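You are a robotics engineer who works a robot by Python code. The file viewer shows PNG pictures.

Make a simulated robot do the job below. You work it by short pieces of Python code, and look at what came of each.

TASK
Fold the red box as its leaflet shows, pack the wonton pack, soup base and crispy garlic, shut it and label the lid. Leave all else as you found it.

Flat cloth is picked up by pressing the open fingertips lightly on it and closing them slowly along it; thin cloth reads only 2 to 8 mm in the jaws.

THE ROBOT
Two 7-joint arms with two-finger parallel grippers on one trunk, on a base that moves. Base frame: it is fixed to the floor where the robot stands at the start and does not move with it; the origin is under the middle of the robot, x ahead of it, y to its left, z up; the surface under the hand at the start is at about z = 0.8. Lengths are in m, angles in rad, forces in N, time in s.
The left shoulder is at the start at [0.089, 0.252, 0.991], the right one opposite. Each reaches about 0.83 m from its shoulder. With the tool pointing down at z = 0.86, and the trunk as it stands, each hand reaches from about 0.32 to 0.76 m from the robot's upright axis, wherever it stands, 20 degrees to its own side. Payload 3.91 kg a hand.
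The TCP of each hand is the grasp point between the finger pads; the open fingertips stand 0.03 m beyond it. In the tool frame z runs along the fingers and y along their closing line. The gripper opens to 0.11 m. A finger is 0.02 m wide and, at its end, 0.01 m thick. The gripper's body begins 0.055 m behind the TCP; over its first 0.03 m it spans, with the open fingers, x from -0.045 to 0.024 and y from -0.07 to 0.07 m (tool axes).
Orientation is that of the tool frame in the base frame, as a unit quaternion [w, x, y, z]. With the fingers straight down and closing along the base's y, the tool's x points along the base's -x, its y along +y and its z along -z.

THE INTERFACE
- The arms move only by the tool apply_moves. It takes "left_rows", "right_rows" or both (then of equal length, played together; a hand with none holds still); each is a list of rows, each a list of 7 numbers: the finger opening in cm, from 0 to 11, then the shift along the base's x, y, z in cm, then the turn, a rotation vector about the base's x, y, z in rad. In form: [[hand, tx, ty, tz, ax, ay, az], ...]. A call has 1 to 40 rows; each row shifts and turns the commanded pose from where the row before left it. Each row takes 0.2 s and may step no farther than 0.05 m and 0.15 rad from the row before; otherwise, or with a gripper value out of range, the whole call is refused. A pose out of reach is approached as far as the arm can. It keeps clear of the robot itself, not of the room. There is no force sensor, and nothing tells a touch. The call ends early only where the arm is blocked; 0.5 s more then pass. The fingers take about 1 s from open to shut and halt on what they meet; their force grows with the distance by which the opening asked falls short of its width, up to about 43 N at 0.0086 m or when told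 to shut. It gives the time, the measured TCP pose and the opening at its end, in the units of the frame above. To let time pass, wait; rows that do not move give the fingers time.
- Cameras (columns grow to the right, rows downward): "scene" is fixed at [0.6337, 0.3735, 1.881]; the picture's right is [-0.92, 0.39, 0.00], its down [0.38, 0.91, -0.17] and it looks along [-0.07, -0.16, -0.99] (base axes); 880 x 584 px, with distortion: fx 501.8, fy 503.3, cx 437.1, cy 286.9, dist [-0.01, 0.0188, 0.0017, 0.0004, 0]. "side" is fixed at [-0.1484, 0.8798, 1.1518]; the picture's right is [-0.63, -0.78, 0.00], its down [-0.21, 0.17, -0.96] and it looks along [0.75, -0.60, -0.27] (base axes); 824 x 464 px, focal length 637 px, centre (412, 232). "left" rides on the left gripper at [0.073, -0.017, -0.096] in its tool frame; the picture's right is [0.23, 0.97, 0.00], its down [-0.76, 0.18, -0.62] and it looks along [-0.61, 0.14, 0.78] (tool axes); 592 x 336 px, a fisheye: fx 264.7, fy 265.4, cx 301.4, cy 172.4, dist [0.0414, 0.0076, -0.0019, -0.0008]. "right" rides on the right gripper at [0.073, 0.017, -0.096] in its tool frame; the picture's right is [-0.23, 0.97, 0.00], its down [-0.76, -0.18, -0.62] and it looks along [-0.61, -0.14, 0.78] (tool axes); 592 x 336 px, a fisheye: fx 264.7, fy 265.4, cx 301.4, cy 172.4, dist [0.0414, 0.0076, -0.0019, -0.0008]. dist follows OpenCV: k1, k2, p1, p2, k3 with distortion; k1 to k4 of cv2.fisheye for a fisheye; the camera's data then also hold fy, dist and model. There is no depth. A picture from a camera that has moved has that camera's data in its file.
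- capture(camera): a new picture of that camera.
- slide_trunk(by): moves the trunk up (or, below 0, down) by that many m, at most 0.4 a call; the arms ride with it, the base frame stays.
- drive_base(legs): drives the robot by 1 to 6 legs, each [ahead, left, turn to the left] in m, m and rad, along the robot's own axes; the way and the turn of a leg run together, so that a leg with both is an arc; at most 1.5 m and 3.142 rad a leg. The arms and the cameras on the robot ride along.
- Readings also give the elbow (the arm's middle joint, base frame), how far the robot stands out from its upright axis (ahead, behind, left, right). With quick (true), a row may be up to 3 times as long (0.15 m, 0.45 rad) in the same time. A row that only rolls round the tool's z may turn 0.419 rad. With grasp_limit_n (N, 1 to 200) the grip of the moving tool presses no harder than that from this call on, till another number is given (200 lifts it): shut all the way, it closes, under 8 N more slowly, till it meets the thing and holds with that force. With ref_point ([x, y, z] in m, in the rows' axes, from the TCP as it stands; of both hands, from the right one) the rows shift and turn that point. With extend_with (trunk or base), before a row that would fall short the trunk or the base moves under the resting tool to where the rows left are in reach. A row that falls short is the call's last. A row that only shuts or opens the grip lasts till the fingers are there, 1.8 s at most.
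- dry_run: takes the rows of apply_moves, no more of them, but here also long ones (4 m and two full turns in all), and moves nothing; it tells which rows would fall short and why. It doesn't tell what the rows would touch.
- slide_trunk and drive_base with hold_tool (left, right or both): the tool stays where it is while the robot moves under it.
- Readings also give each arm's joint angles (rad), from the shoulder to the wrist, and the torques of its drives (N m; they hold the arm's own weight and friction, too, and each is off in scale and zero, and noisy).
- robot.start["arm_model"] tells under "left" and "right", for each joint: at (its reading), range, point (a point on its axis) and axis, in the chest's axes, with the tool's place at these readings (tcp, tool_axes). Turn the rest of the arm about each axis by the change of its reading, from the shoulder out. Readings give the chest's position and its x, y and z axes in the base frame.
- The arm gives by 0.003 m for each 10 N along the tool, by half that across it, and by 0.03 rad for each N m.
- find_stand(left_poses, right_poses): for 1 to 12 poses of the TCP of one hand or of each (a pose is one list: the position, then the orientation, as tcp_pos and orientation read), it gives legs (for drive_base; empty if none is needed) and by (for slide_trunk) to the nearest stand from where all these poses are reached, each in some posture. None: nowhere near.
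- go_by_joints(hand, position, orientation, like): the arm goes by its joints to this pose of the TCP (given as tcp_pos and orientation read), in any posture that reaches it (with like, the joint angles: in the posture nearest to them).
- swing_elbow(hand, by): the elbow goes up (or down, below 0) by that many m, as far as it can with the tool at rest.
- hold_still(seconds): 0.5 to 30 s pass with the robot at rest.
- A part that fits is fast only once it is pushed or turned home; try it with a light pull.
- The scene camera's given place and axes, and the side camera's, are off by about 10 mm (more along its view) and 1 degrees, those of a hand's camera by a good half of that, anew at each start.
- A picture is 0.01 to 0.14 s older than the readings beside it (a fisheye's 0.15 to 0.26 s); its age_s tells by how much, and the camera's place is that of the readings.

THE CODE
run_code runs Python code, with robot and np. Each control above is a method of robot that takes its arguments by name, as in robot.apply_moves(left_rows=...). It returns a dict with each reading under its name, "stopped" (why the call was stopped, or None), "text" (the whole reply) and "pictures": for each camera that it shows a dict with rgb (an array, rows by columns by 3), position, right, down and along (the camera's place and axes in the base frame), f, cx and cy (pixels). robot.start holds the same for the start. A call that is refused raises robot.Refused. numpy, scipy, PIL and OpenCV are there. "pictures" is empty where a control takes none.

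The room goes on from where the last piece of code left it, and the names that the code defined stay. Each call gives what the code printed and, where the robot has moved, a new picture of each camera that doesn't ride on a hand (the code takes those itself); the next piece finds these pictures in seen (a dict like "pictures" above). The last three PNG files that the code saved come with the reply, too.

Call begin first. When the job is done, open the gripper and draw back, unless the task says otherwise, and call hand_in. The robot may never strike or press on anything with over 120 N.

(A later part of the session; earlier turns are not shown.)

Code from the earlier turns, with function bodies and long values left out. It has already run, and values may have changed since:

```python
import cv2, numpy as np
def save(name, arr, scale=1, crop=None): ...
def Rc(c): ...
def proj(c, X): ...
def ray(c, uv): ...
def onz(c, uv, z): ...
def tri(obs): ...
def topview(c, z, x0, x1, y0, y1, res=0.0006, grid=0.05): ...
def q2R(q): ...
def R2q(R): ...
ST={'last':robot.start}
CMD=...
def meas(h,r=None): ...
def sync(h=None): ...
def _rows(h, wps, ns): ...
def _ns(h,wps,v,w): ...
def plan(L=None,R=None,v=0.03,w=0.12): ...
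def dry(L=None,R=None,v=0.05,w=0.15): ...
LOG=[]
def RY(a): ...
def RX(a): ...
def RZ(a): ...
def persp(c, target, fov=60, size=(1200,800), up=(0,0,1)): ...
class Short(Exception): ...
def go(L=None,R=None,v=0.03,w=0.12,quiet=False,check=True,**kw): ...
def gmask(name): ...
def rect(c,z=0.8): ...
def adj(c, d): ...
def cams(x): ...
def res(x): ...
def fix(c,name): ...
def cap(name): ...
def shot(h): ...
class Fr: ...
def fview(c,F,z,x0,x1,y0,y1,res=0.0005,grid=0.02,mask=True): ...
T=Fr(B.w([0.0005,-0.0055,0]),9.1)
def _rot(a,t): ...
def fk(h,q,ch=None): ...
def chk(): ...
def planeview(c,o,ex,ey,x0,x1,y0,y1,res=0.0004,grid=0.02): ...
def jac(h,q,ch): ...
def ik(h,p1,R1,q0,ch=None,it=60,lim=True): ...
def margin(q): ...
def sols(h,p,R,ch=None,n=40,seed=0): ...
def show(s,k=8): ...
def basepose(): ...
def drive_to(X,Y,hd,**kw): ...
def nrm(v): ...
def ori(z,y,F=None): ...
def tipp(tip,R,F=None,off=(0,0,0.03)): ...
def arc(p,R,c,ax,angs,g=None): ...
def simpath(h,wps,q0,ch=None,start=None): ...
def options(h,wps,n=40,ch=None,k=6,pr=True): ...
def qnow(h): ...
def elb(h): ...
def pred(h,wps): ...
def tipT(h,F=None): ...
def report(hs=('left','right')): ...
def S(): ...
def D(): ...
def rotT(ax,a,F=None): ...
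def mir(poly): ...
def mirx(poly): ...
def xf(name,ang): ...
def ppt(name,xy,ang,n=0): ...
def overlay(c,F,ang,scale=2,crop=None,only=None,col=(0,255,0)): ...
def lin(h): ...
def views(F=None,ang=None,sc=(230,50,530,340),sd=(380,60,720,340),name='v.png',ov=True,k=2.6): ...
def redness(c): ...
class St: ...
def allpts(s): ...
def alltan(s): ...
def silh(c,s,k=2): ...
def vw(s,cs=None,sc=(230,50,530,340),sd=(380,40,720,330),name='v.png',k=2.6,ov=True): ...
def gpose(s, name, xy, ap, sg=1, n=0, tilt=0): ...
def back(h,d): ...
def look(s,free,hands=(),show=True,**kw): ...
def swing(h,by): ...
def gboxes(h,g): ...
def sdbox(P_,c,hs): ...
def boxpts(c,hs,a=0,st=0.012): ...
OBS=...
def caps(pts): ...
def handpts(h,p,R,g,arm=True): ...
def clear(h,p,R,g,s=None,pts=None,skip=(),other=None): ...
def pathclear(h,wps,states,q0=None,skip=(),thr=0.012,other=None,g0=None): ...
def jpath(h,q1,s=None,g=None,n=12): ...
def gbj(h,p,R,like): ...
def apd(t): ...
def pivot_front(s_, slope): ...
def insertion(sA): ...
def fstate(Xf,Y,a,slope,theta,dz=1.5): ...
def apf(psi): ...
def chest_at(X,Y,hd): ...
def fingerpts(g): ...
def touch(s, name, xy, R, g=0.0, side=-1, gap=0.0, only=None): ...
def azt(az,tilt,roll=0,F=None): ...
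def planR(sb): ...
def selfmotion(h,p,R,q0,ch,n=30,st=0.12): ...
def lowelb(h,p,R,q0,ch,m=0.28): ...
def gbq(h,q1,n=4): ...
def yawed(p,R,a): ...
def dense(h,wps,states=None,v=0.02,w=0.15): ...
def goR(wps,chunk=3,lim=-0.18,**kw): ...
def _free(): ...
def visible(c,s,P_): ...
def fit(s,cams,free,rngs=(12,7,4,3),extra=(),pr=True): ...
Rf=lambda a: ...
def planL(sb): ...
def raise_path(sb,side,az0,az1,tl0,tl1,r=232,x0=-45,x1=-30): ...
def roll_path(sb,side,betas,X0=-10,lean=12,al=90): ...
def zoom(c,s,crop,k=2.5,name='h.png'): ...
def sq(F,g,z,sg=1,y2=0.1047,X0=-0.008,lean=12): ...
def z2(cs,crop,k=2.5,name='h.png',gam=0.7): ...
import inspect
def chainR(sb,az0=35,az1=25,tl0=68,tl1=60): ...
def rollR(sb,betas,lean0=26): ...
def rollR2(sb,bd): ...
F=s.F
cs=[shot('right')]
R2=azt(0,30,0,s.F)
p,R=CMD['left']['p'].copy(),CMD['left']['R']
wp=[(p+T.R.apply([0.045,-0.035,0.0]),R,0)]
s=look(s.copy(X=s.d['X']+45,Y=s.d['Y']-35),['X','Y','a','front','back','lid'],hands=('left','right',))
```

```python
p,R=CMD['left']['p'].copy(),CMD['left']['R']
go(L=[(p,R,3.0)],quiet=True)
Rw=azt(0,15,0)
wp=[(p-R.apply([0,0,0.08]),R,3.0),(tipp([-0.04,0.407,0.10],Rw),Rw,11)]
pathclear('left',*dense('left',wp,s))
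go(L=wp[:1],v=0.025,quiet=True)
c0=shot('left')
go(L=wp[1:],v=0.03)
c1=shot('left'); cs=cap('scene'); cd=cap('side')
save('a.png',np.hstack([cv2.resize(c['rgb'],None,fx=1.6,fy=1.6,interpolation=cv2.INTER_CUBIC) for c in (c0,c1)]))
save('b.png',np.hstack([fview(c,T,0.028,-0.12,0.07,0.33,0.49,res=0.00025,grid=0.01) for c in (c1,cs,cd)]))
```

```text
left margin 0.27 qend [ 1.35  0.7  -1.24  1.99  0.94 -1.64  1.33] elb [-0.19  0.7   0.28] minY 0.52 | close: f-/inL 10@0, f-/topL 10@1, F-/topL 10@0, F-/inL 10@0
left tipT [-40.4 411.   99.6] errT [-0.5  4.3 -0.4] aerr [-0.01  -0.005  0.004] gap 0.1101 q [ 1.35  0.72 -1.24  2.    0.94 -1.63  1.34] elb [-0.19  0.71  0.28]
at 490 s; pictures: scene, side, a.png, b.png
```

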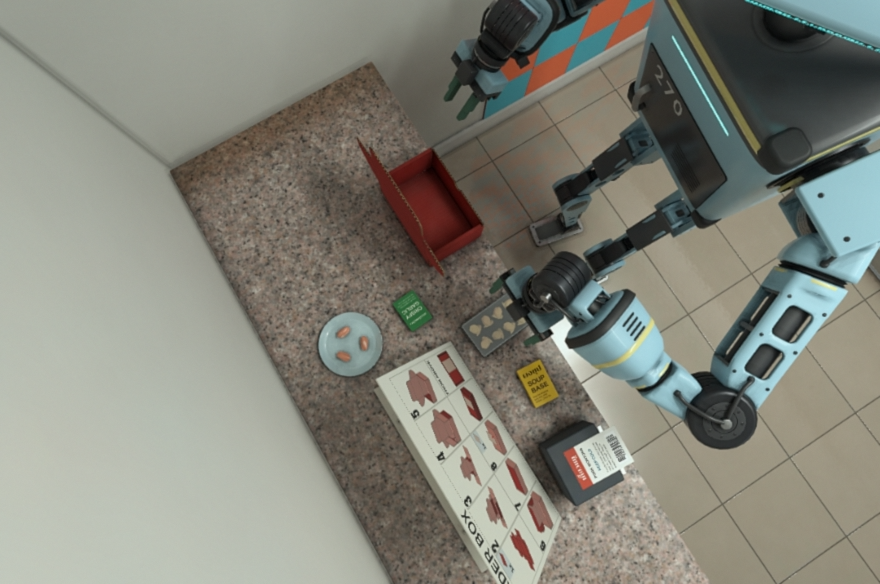

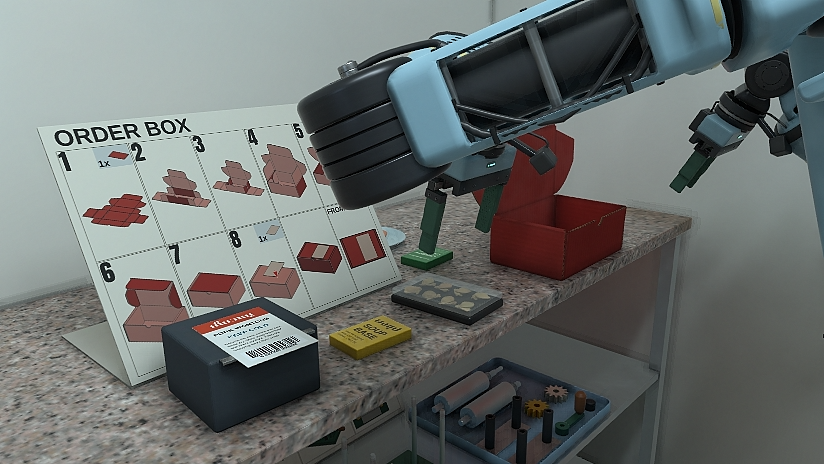

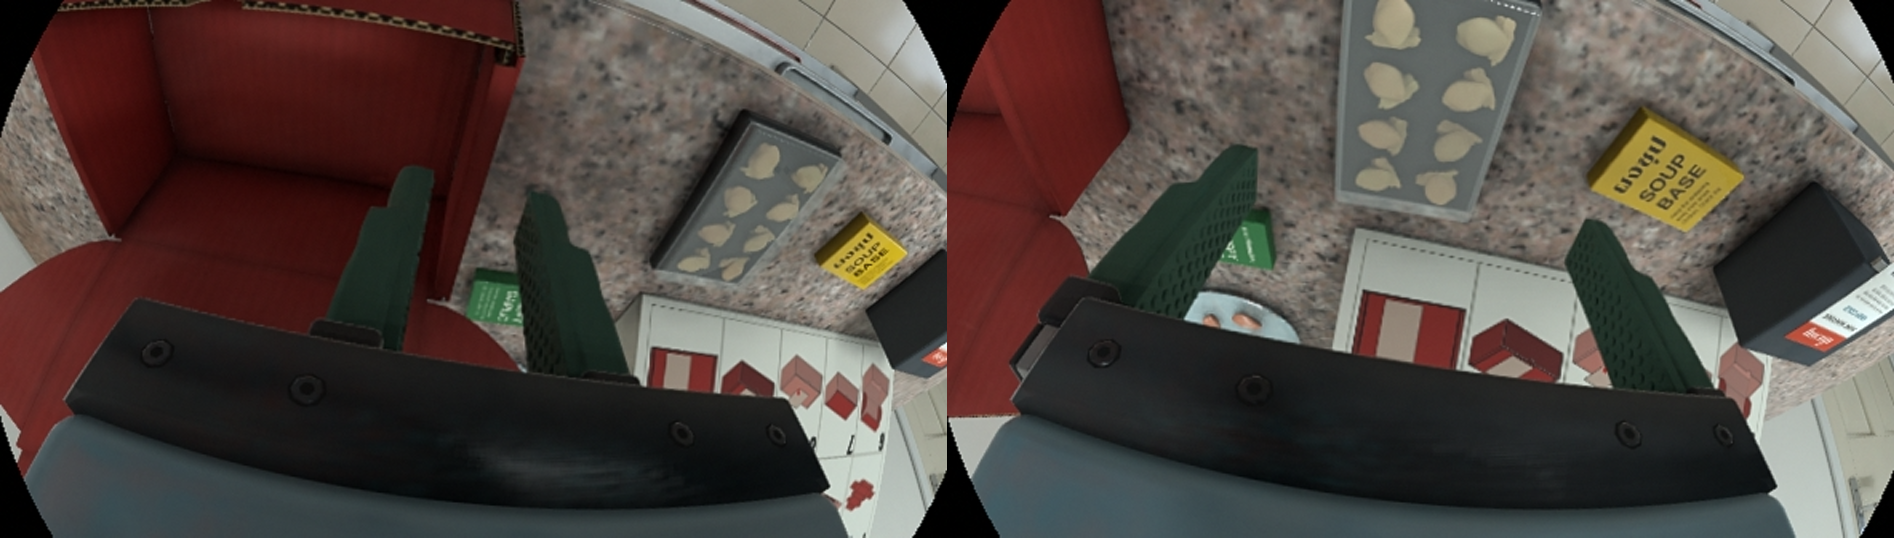

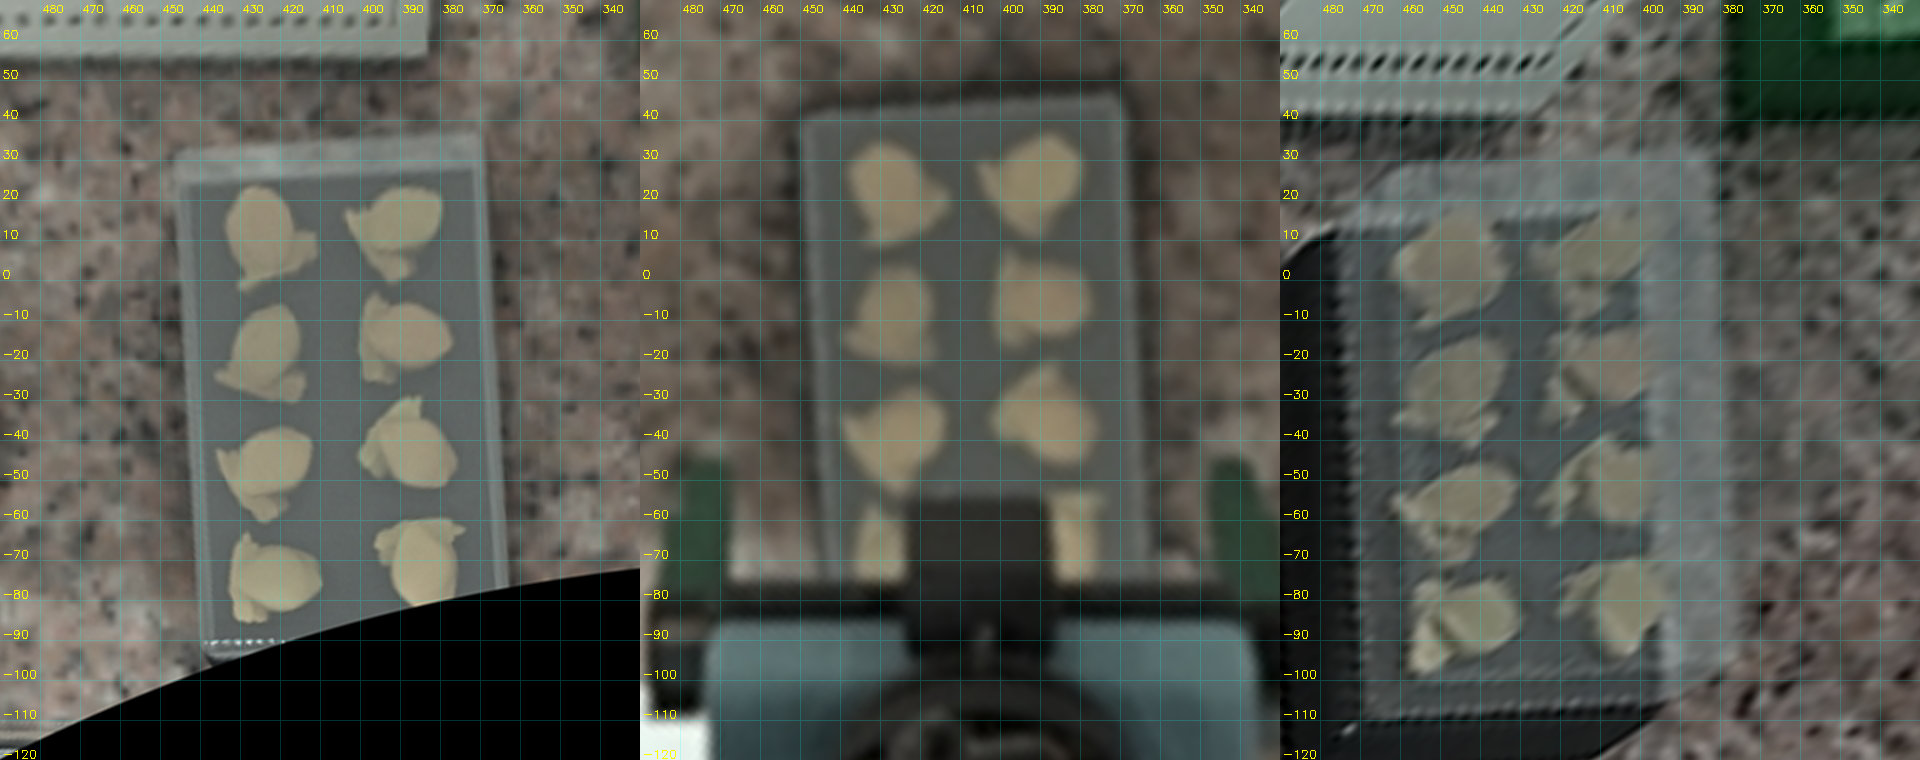

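```python
s=fit(s,[cs,cd,c0,c1],['X','Y','a','front','back'])
cs0=LOG[-8]
save('b.png',np.hstack([fview(c,T,0.0205,-0.12,0.07,0.33,0.49,res=0.00025,grid=0.01) for c in (c1,c0,cd)]))
save('a.png',np.hstack([fview(c,T,0.017,-0.08,0.04,0.49,0.65,res=0.00025,grid=0.01) for c in (c1,cs,cd)]))
save('c.png',np.hstack([fview(c,T,0.015,0.06,0.18,0.21,0.37,res=0.00025,grid=0.01) for c in (c0,cs,cd)]))
```

```text
fit X=-35.2(0.2) Y=118.5(0.2) a=-0.4(0.1) front=86.8(0.2) back=88.7(0.1) n [180, 26, 145, 26, 78, 9, 34, 1] med 0.36
at 490 s; pictures: b.png, a.png, c.png
```

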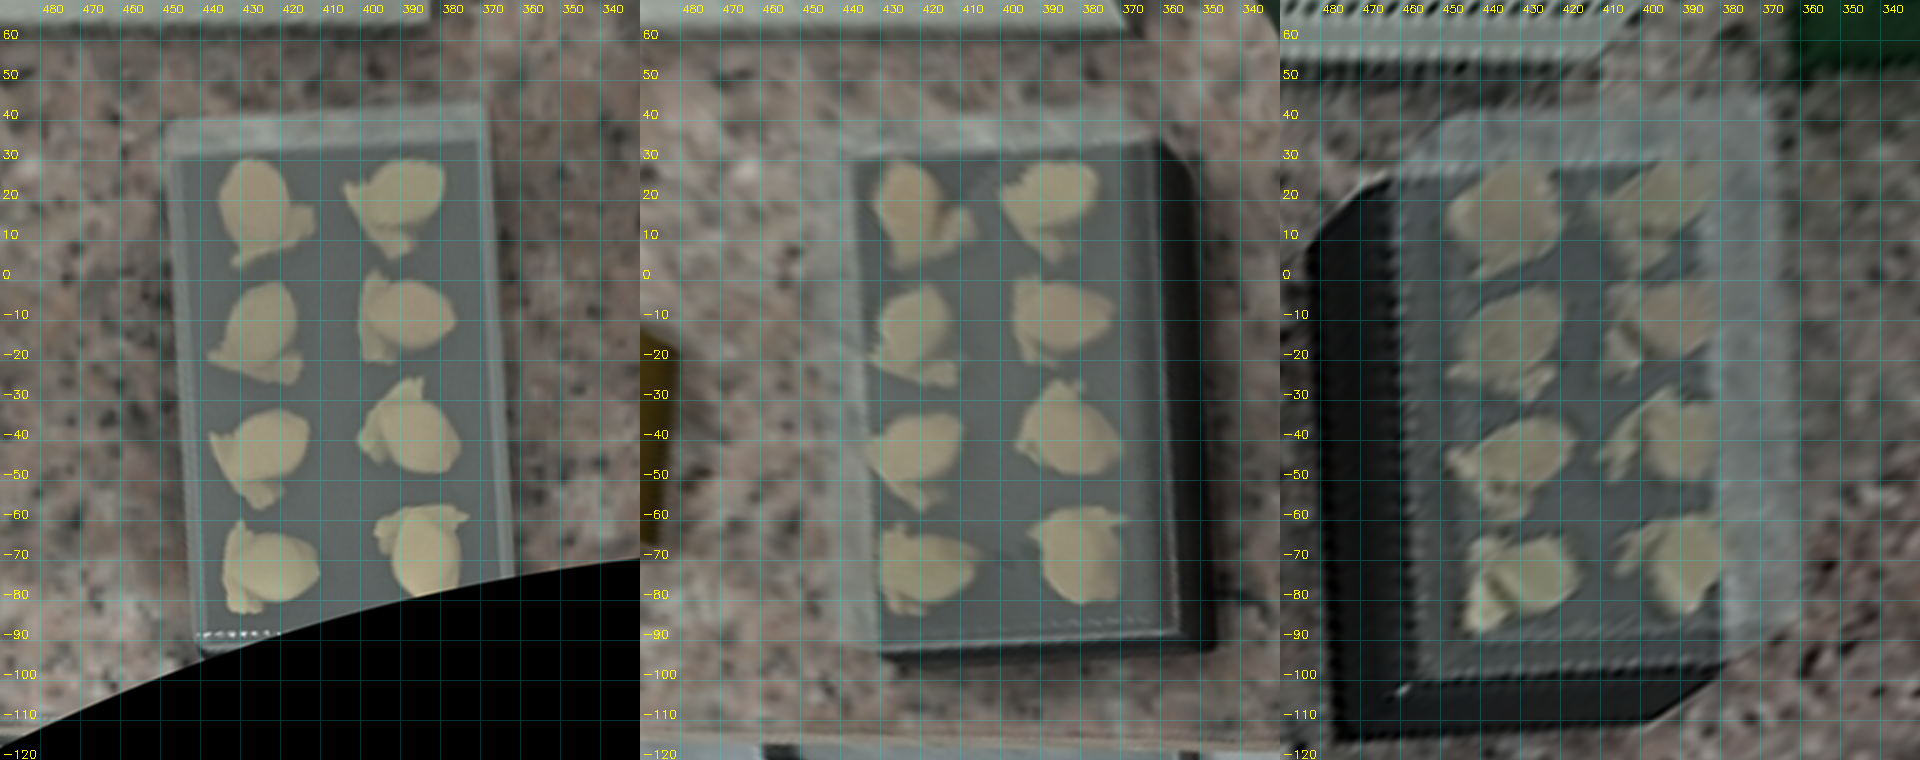

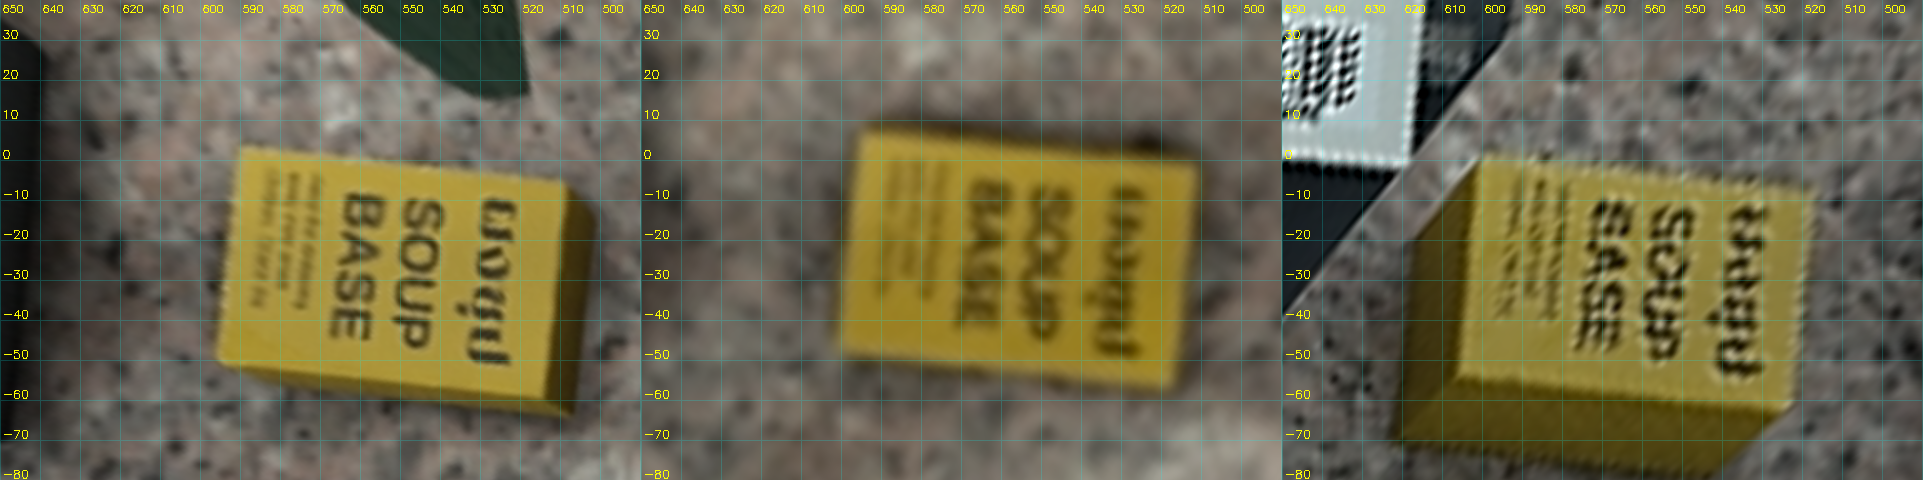

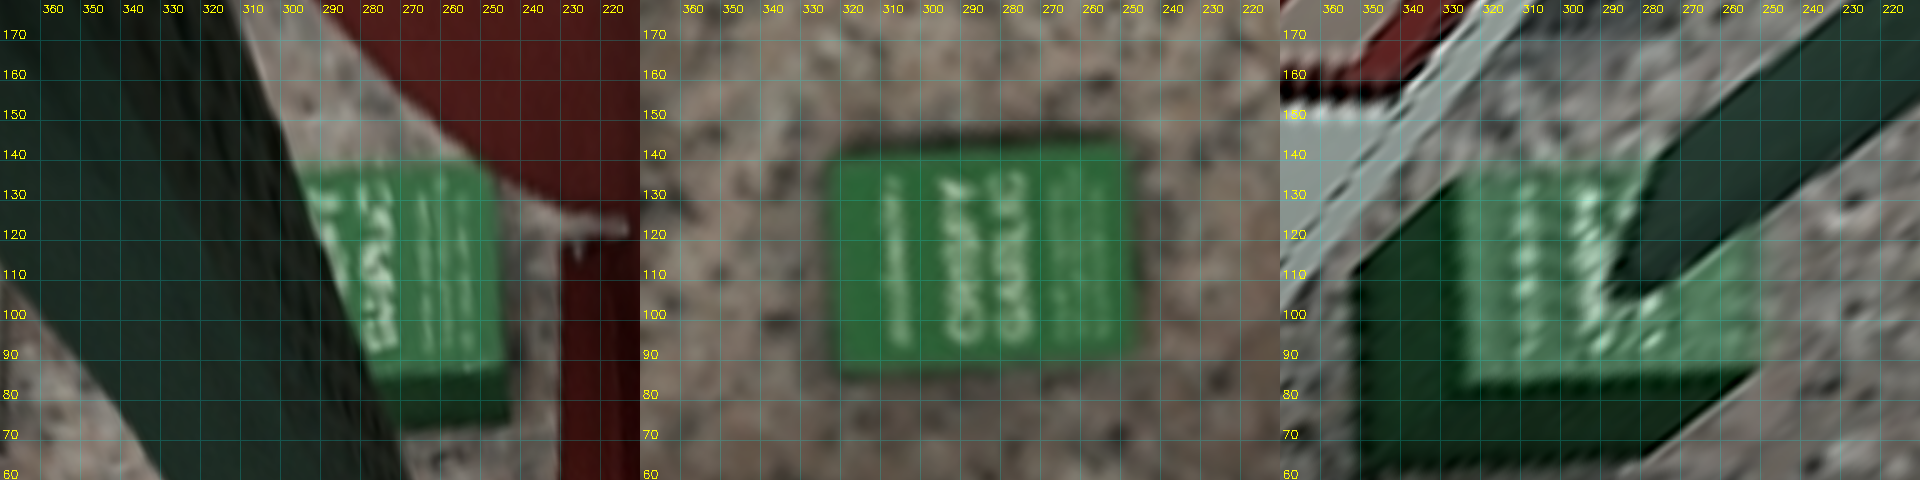

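```python
def boxpts(c,hs,yaw,h,F=None,z0=0):
    g=np.array([(x,y,z) for x in np.linspace(-hs[0],hs[0],int(hs[0]/0.005)+1) for y in np.linspace(-hs[1],hs[1],int(hs[1]/0.005)+1) for z in (z0,z0+h)])
    return (F or T).w(RZ(yaw).apply(g)+[c[0],c[1],0])
OBS['wonton']=boxpts((-0.024,0.4055),(0.0665,0.04),3.3,0.0205)
OBS['soup']=boxpts((-0.025,0.556),(0.0275,0.042),-6.5,0.013)
OBS['garlic']=boxpts((0.1155,0.2845),(0.0275,0.0375),2.8,0.013)
F=s.F
Rg=azt(3.3,10,0); pg=tipp([-0.023,0.4055,0.0055],Rg)
Rp=azt(-90,10,0,F); pp=tipp([-0.003,-0.001,0.0095],Rp,F)
up=np.array([0,0,1.0])
pick=[(pg+0.05*up,Rg,10.5),(pg,Rg,10.5)]
Rm=azt(-45,10,0)
carry=[(pg+0.03*up,Rg,8),(tipp([-0.07,0.39,0.11],Rg),Rg,8),(tipp([-0.085,0.26,0.11],Rm),Rm,8),(pp+F.R.apply([-0.035,0,0.10]),Rp,8),(pp+0.095*up,Rp,8),(pp,Rp,8)]
q=pathclear('left',*dense('left',pick,s))
wo=OBS.pop('wonton')
q=pathclear('left',*dense('left',pick+carry,s))
OBS['wonton']=wo
```

```text
left margin 0.39 qend [ 1.25  0.63 -1.3   1.72  0.89 -1.48  1.27] elb [-0.2   0.68  0.25] minY 0.68 | close: f+/table 4@5, f-/table 4@5
left margin 0.26 qend [ 1.45 -0.14 -1.46  0.88  1.21 -1.27 -0.4 ] elb [-0.18  0.43  0.28] minY 0.43 | close: f+/table 4@5, f-/table 4@5, rail/lid 4@34, rail/tuck 6@29, f-/base 7@34, f+/base 7@34, body/lid 7@34, c-/front 8@34, F-/front 9@34, body/tuck 9@29, c+/lid 11@34, c+/back 11@34, rail/back 11@34, rail/front 12@34
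at 490 s; pictures: none, as the robot has not moved
```

```python
go(L=pick[:1],v=0.025,quiet=True); go(L=pick[1:],v=0.012)
go(L=[(pg,Rg,8.6)],quiet=True)
go(L=[(pg,Rg,6.0)],quiet=True,grasp_limit_n=18); ST['last']=robot.hold_still(seconds=0.7); report(['left'])
c1=cap('left')
go(L=[(pg+0.03*up,Rg,6.0)],v=0.01)
c2=shot('left'); cd=cap('side')
save('a.png',np.hstack([cv2.resize(c['rgb'],None,fx=1.6,fy=1.6,interpolation=cv2.INTER_CUBIC) for c in (c1,c2)]))
z2([cd],(340,180,560,350),k=4,name='b.png')
```

```text
left tipT [-23.  408.    4.5] errT [-0.1  2.6 -1. ] aerr [-0.003 -0.003  0.001] gap 0.1048 q [ 1.25  0.63 -1.3   1.72  0.89 -1.46  1.27] elb [-0.2   0.68  0.25]
left tipT [-21.  408.3   5.5] errT [1.9 3.  0. ] aerr [-0.005 -0.005 -0.002] gap 0.0848 q [ 1.25  0.63 -1.3   1.72  0.89 -1.46  1.27] elb [-0.2   0.68  0.25]
left tipT [-23.  407.6  35.1] errT [-0.1  2.2 -0.4] aerr [-0.003 -0.005  0.001] gap 0.0848 q [ 1.28  0.65 -1.27  1.77  0.93 -1.53  1.28] elb [-0.2   0.69  0.26]
at 496 s; pictures: scene, side, a.png, b.png
```

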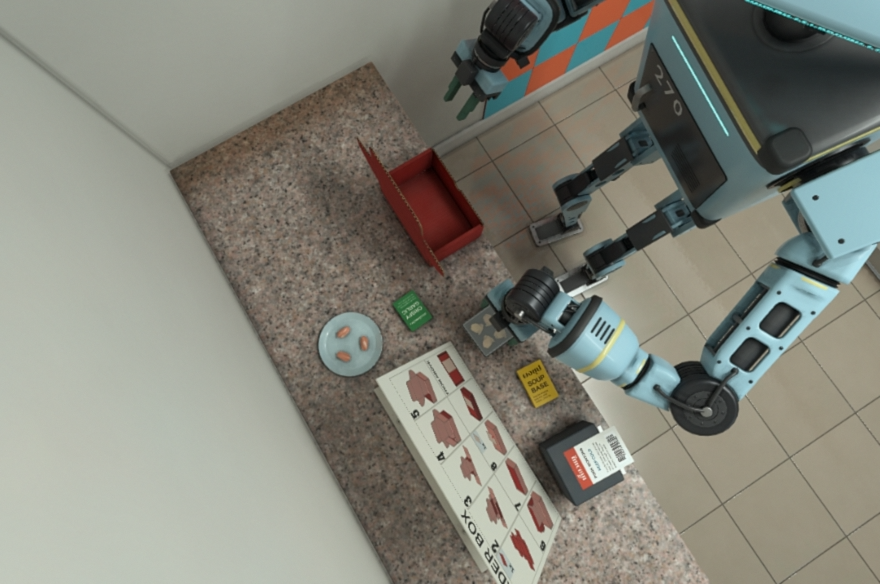

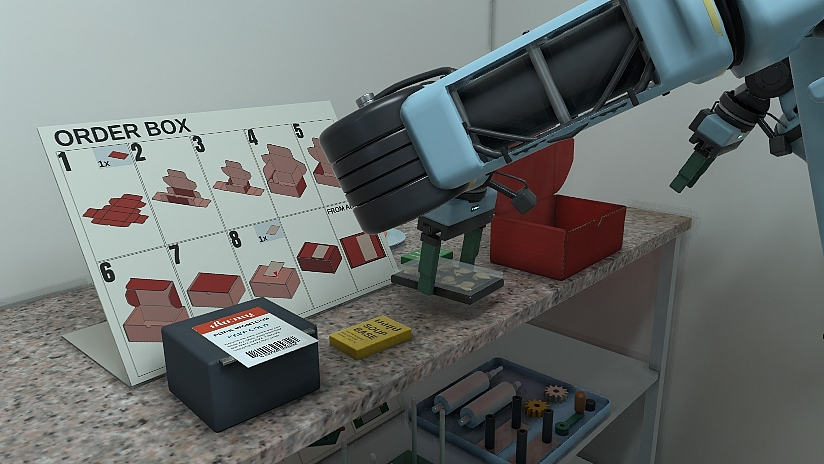

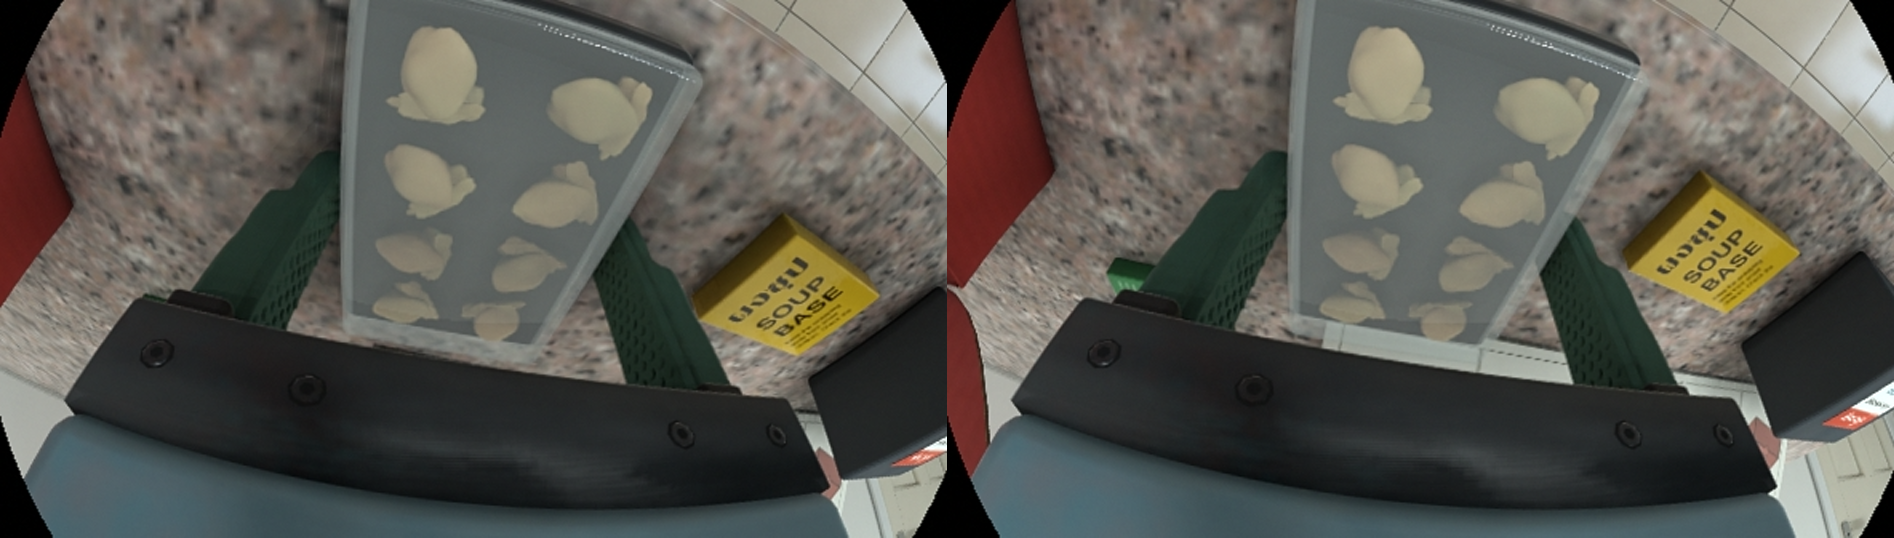

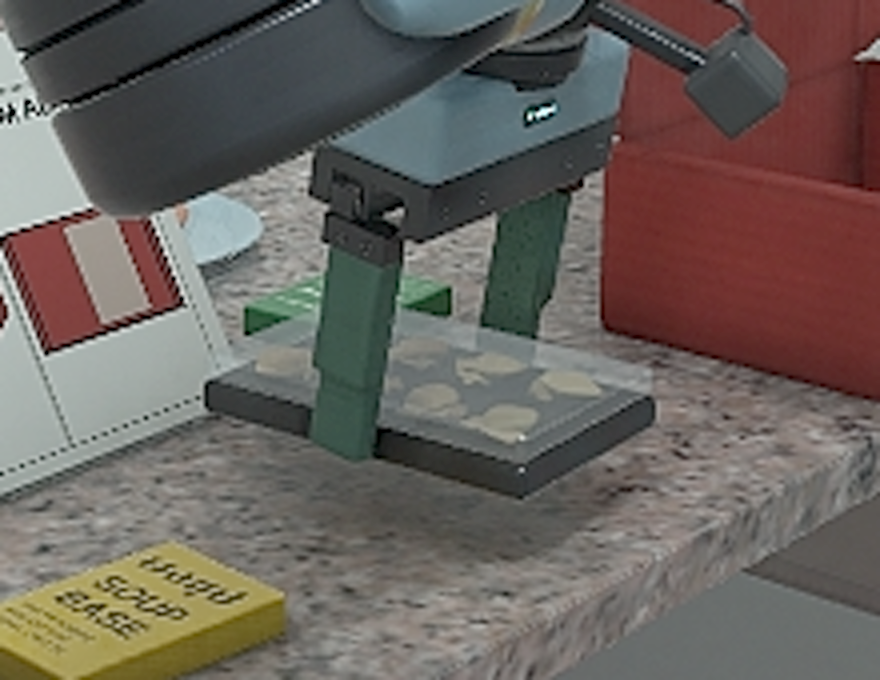

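```python
OBS.pop('wonton')
cw=[(p_,R_,None) for p_,R_,_ in carry]
go(L=cw[1:4],v=0.02,w=0.1,quiet=True)
go(L=[(pp+F.R.apply([-0.003,0,0.092]),Rp,None)],v=0.012)
s=look(s,['X','Y','a'],hands=('left',))
```

```text
left tipT [-42.2 117.5 100.8] errT [-1.1  0.1 -0.7] aerr [-0.005 -0.     0.002] gap 0.0848 q [ 1.57 -0.08 -1.39  1.08  1.25 -1.43 -0.29] elb [-0.16  0.44  0.32]
fit X=-35.0(0.2) Y=118.2(0.3) a=-0.4(0.1) n [145, 23, 132, 27, 12, 2] med 0.57
at 502 s; pictures: scene, side, v.png, h.png
```

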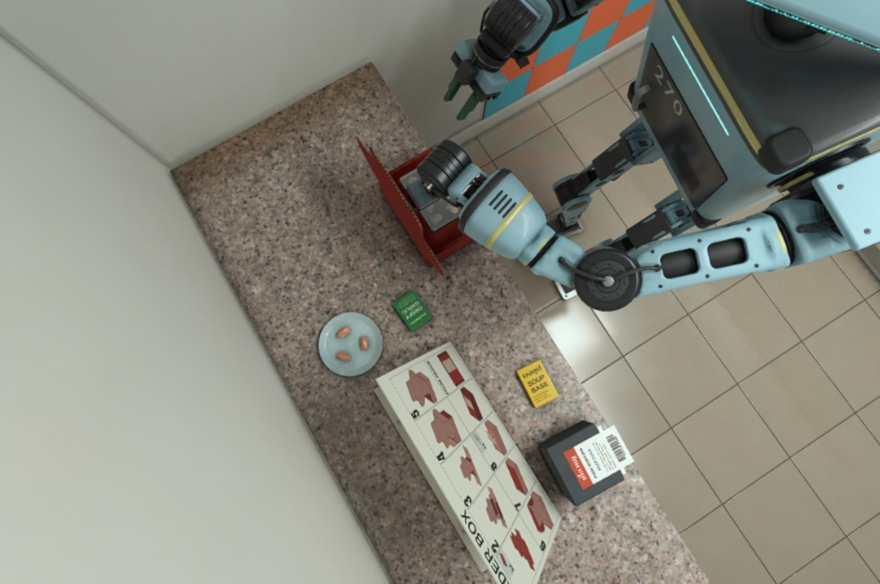

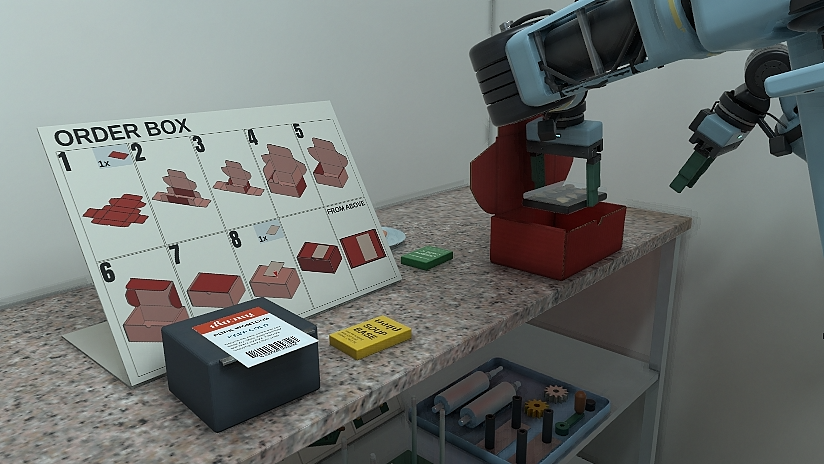

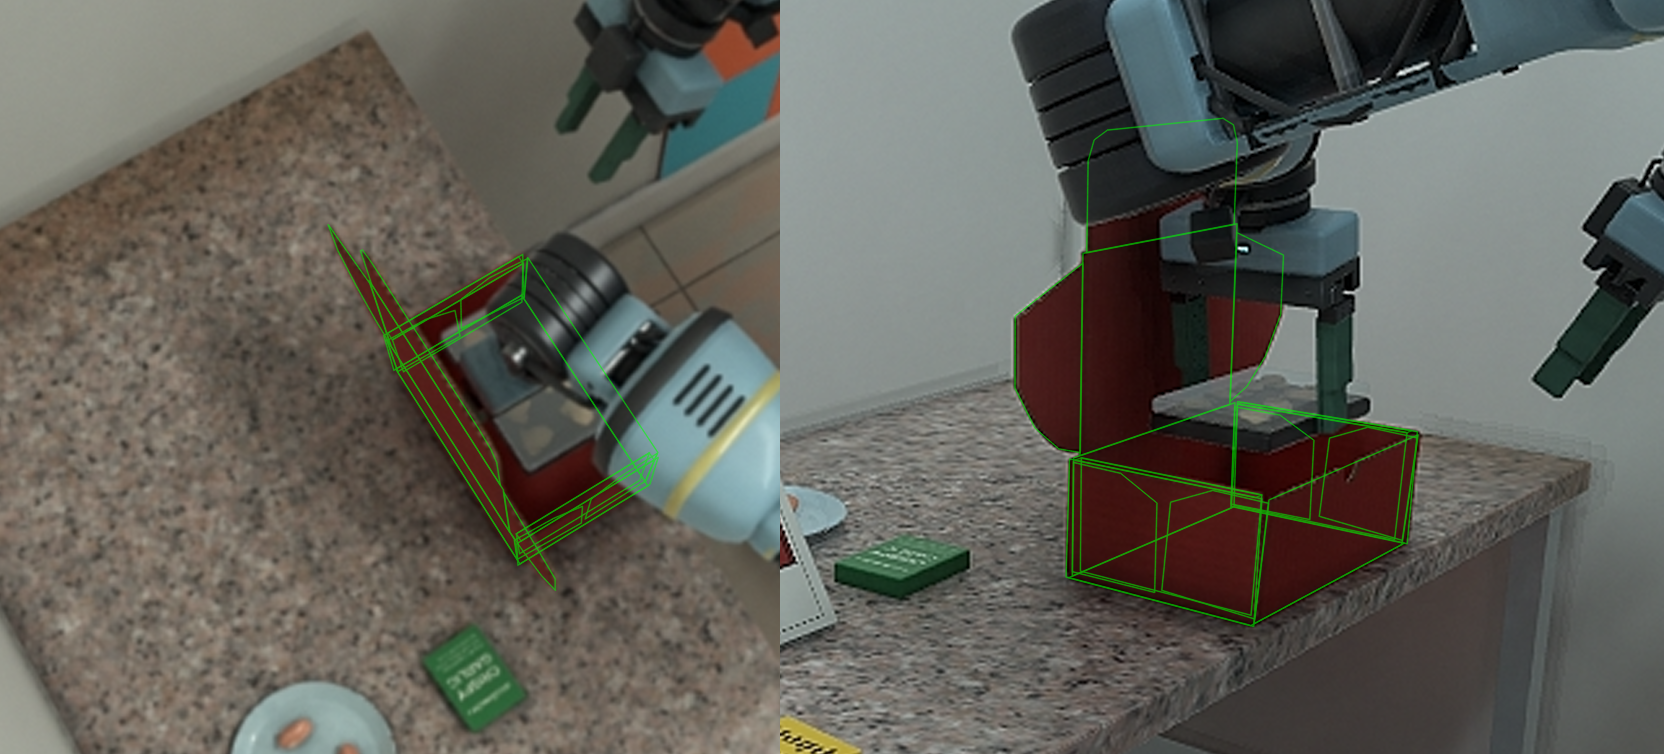

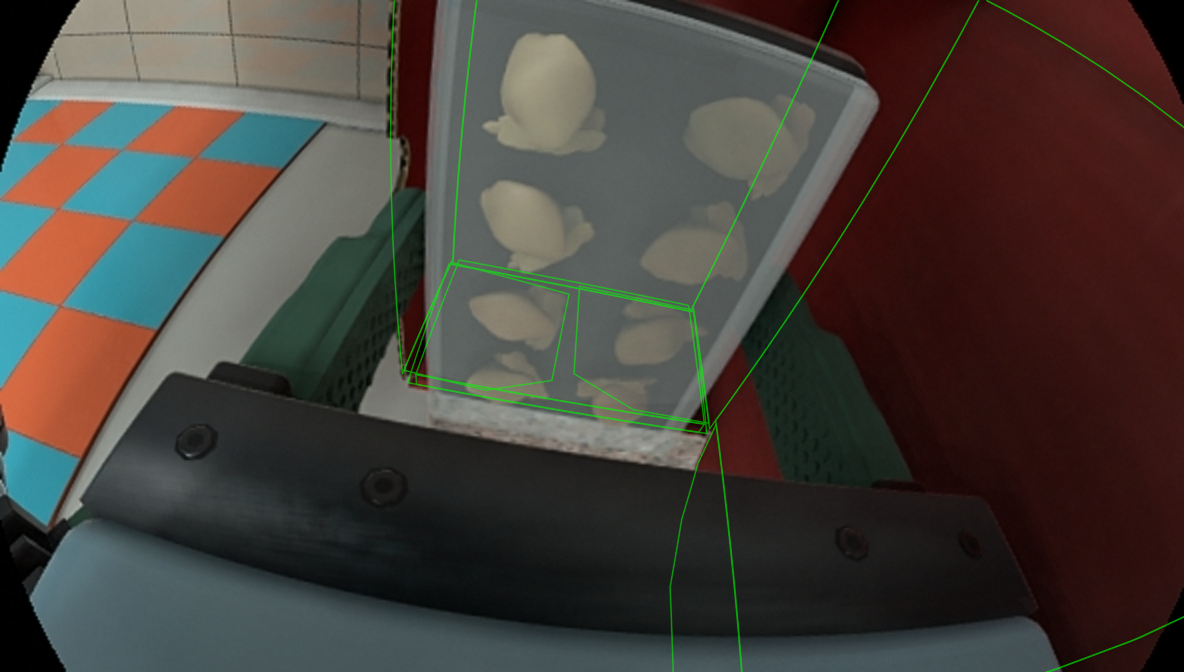

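```python
F=s.F; pp=tipp([-0.002,-0.001,0.0088],Rp,F)
go(L=[(pp+0.05*up,Rp,None)],v=0.012,quiet=True)
go(L=[(pp,Rp,None)],v=0.007)
c1=shot('left')
go(L=[(pp,Rp,9.1)],quiet=True); ST['last']=robot.hold_still(seconds=0.6); report(['left'])
go(L=[(pp+0.04*up,Rp,9.1)],v=0.01,quiet=True)
go(L=[(pp+0.04*up,Rp,7.0),(pp+F.R.apply([-0.008,0,0.09]),Rp,7.0)],v=0.02)
s=look(s,['X','Y','a'],hands=('left',))
```

```text
left tipT [-37.1 119.    8.9] errT [-0.   1.8  0.1] aerr [-0.004  0.002  0.001] gap 0.0848 q [ 1.45 -0.14 -1.46  0.87  1.21 -1.26 -0.41] elb [-0.18  0.43  0.28]
left tipT [-38.6 118.4   6.3] errT [-1.6  1.2 -2.5] aerr [-0.004  0.003  0.003] gap 0.0907 q [ 1.45 -0.14 -1.46  0.87  1.21 -1.26 -0.41] elb [-0.18  0.43  0.28]
left tipT [-43.1 119.5 101. ] errT [2.  2.3 2.2] aerr [-0.004  0.003  0.003] gap 0.0696 q [ 1.58 -0.07 -1.4   1.09  1.27 -1.42 -0.28] elb [-0.15  0.45  0.32]
fit X=-35.1(0.2) Y=118.1(0.2) a=-0.4(0.1) n [144, 10, 150, 26, 36, 2] med 0.54
at 511 s; pictures: scene, side, v.png, h.png
```

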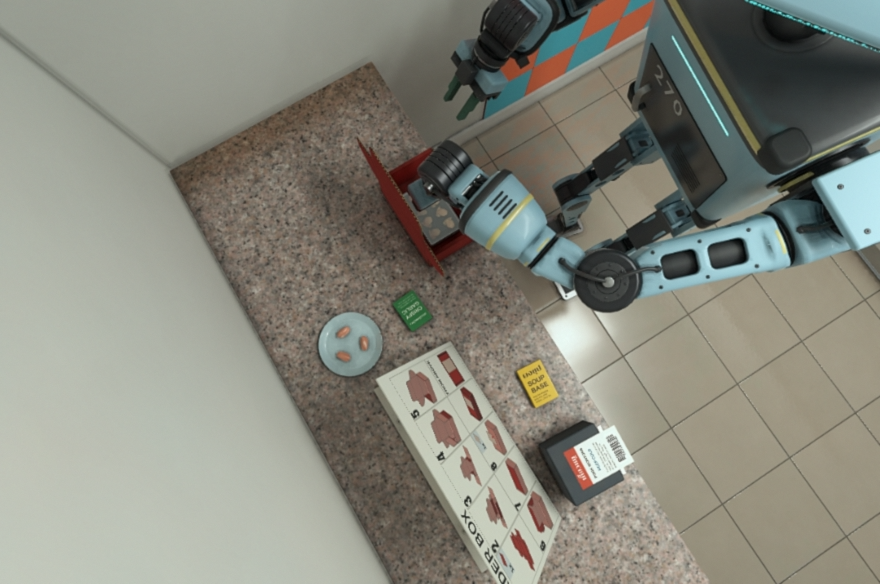

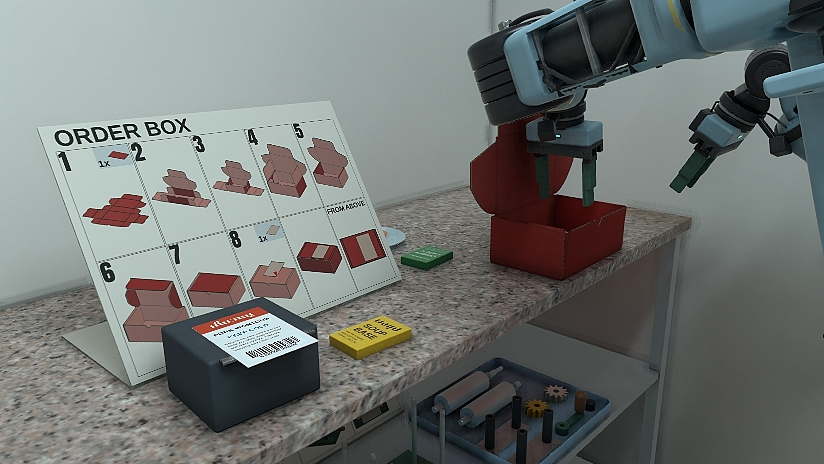

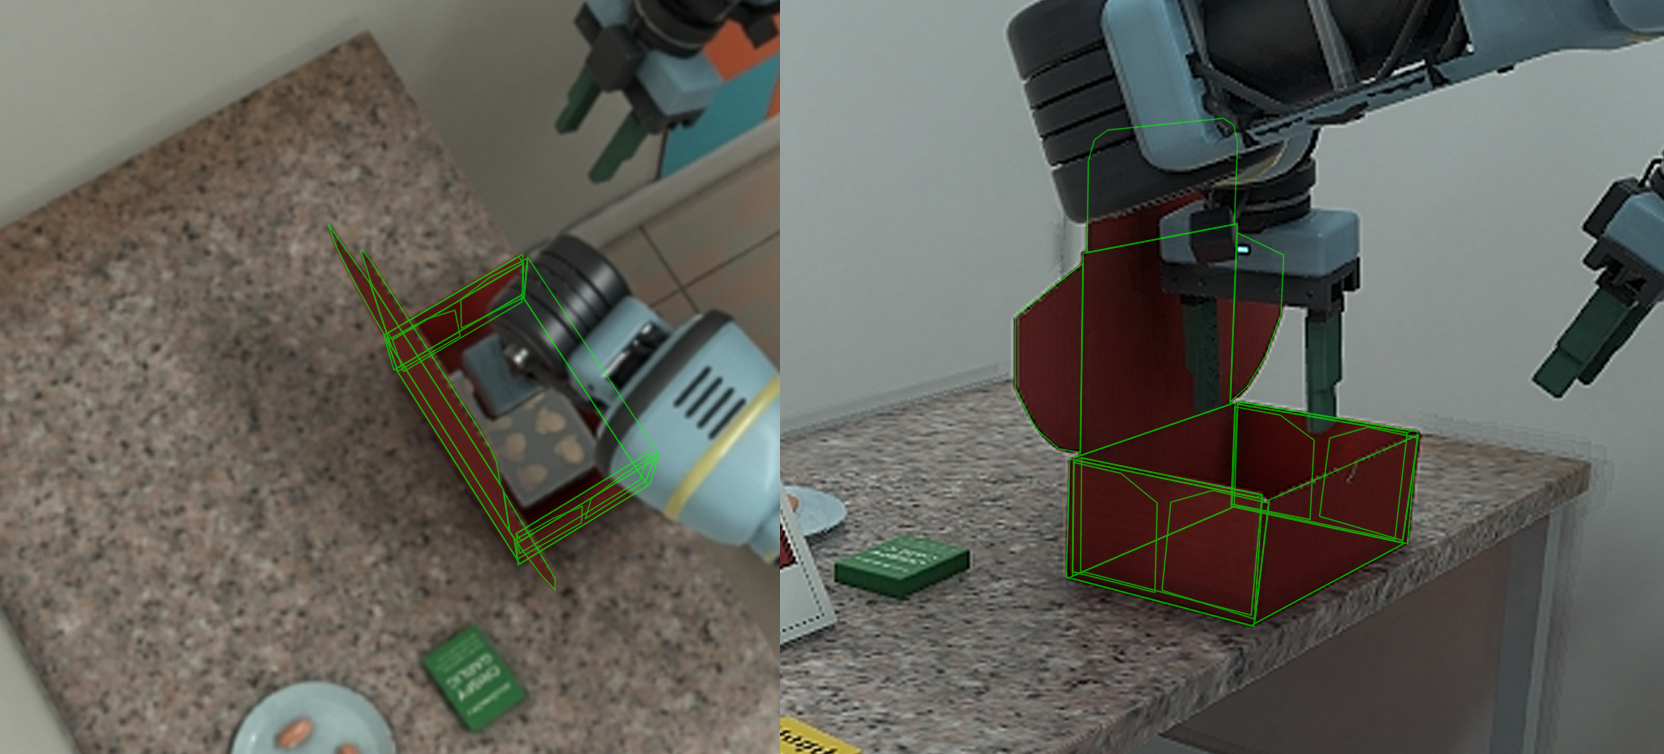

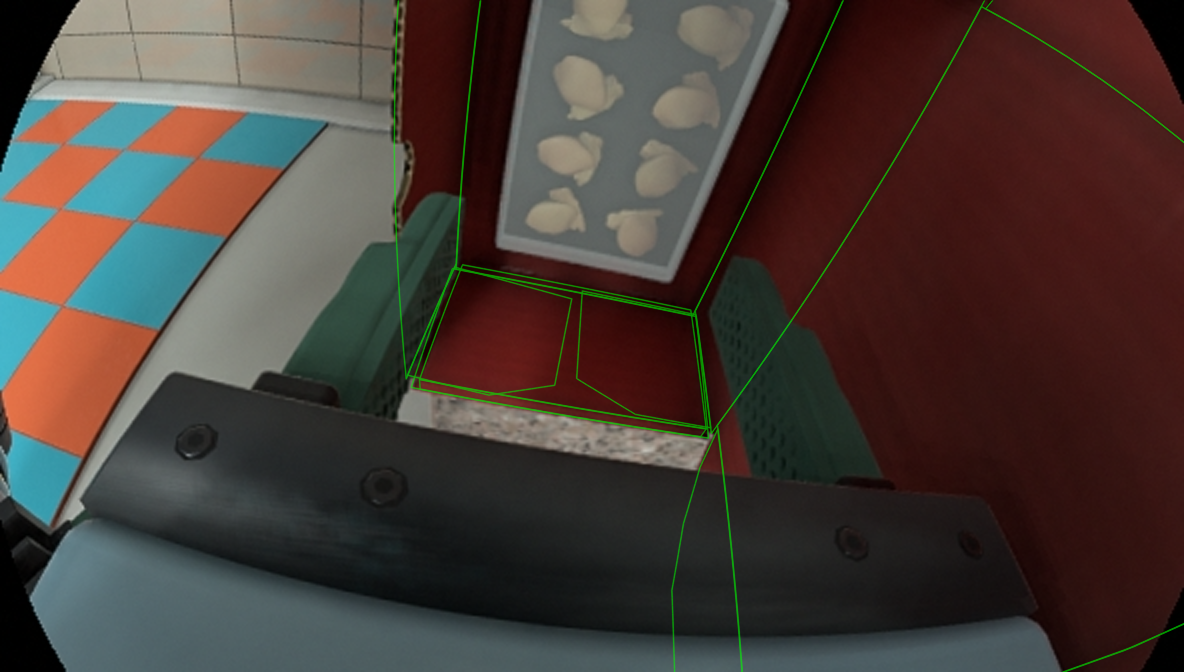

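```python
F=s.F
Rg=azt(-96.5,10,0); pg=tipp([-0.025,0.556,0.0045],Rg)
Rp=azt(0,10,0,F); pp=tipp([0.0,-0.035,0.0235+0.005],Rp,F)
p0,R0=CMD['left']['p'].copy(),CMD['left']['R']
app=[(p0+F.R.apply([-0.03,0,0.01]),R0,8),(tipp([-0.06,0.40,0.10],Rg),Rg,8),(pg+0.06*up,Rg,8),(pg,Rg,8)]
Rm=azt(-45,10,0)
carry=[(pg+0.04*up,Rg,None),(tipp([-0.06,0.42,0.11],Rm),Rm,None),(tipp([-0.075,0.26,0.11],Rp),Rp,None),(pp+F.R.apply([-0.01,0,0.08]),Rp,None),(pp+0.06*up,Rp,None),(pp,Rp,None)]
so=OBS.pop('soup')
q=pathclear('left',*dense('left',app+[(pg,Rg,5.5)]+carry,s))
OBS['soup']=so
go(L=app[:3],v=0.03)
c1=shot('left')
save('a.png',np.hstack([cv2.resize(c1['rgb'],None,fx=1.43,fy=1.43),fview(c1,T,0.013,-0.08,0.04,0.49,0.65,res=0.00025,grid=0.01)[:480]]) if False else fview(c1,T,0.013,-0.08,0.04,0.49,0.65,res=0.00025,grid=0.01))
```

```text
left margin 0.02 qend [ 1.47 -0.38 -1.41  0.64  0.92 -1.38  1.2 ] elb [-0.21  0.35  0.3 ] minY 0.35 | close: f+/table 3@28, f-/table 3@28
left tipT [-26.6 557.2  62.6] errT [-1.5  1.3 -1.9] aerr [-0.003  0.005  0.003] gap 0.0795 q [ 1.38  1.08 -1.32  1.75  1.45 -1.31 -0.88] elb [-0.25  0.8   0.33]
at 516 s; pictures: scene, side, a.png
```

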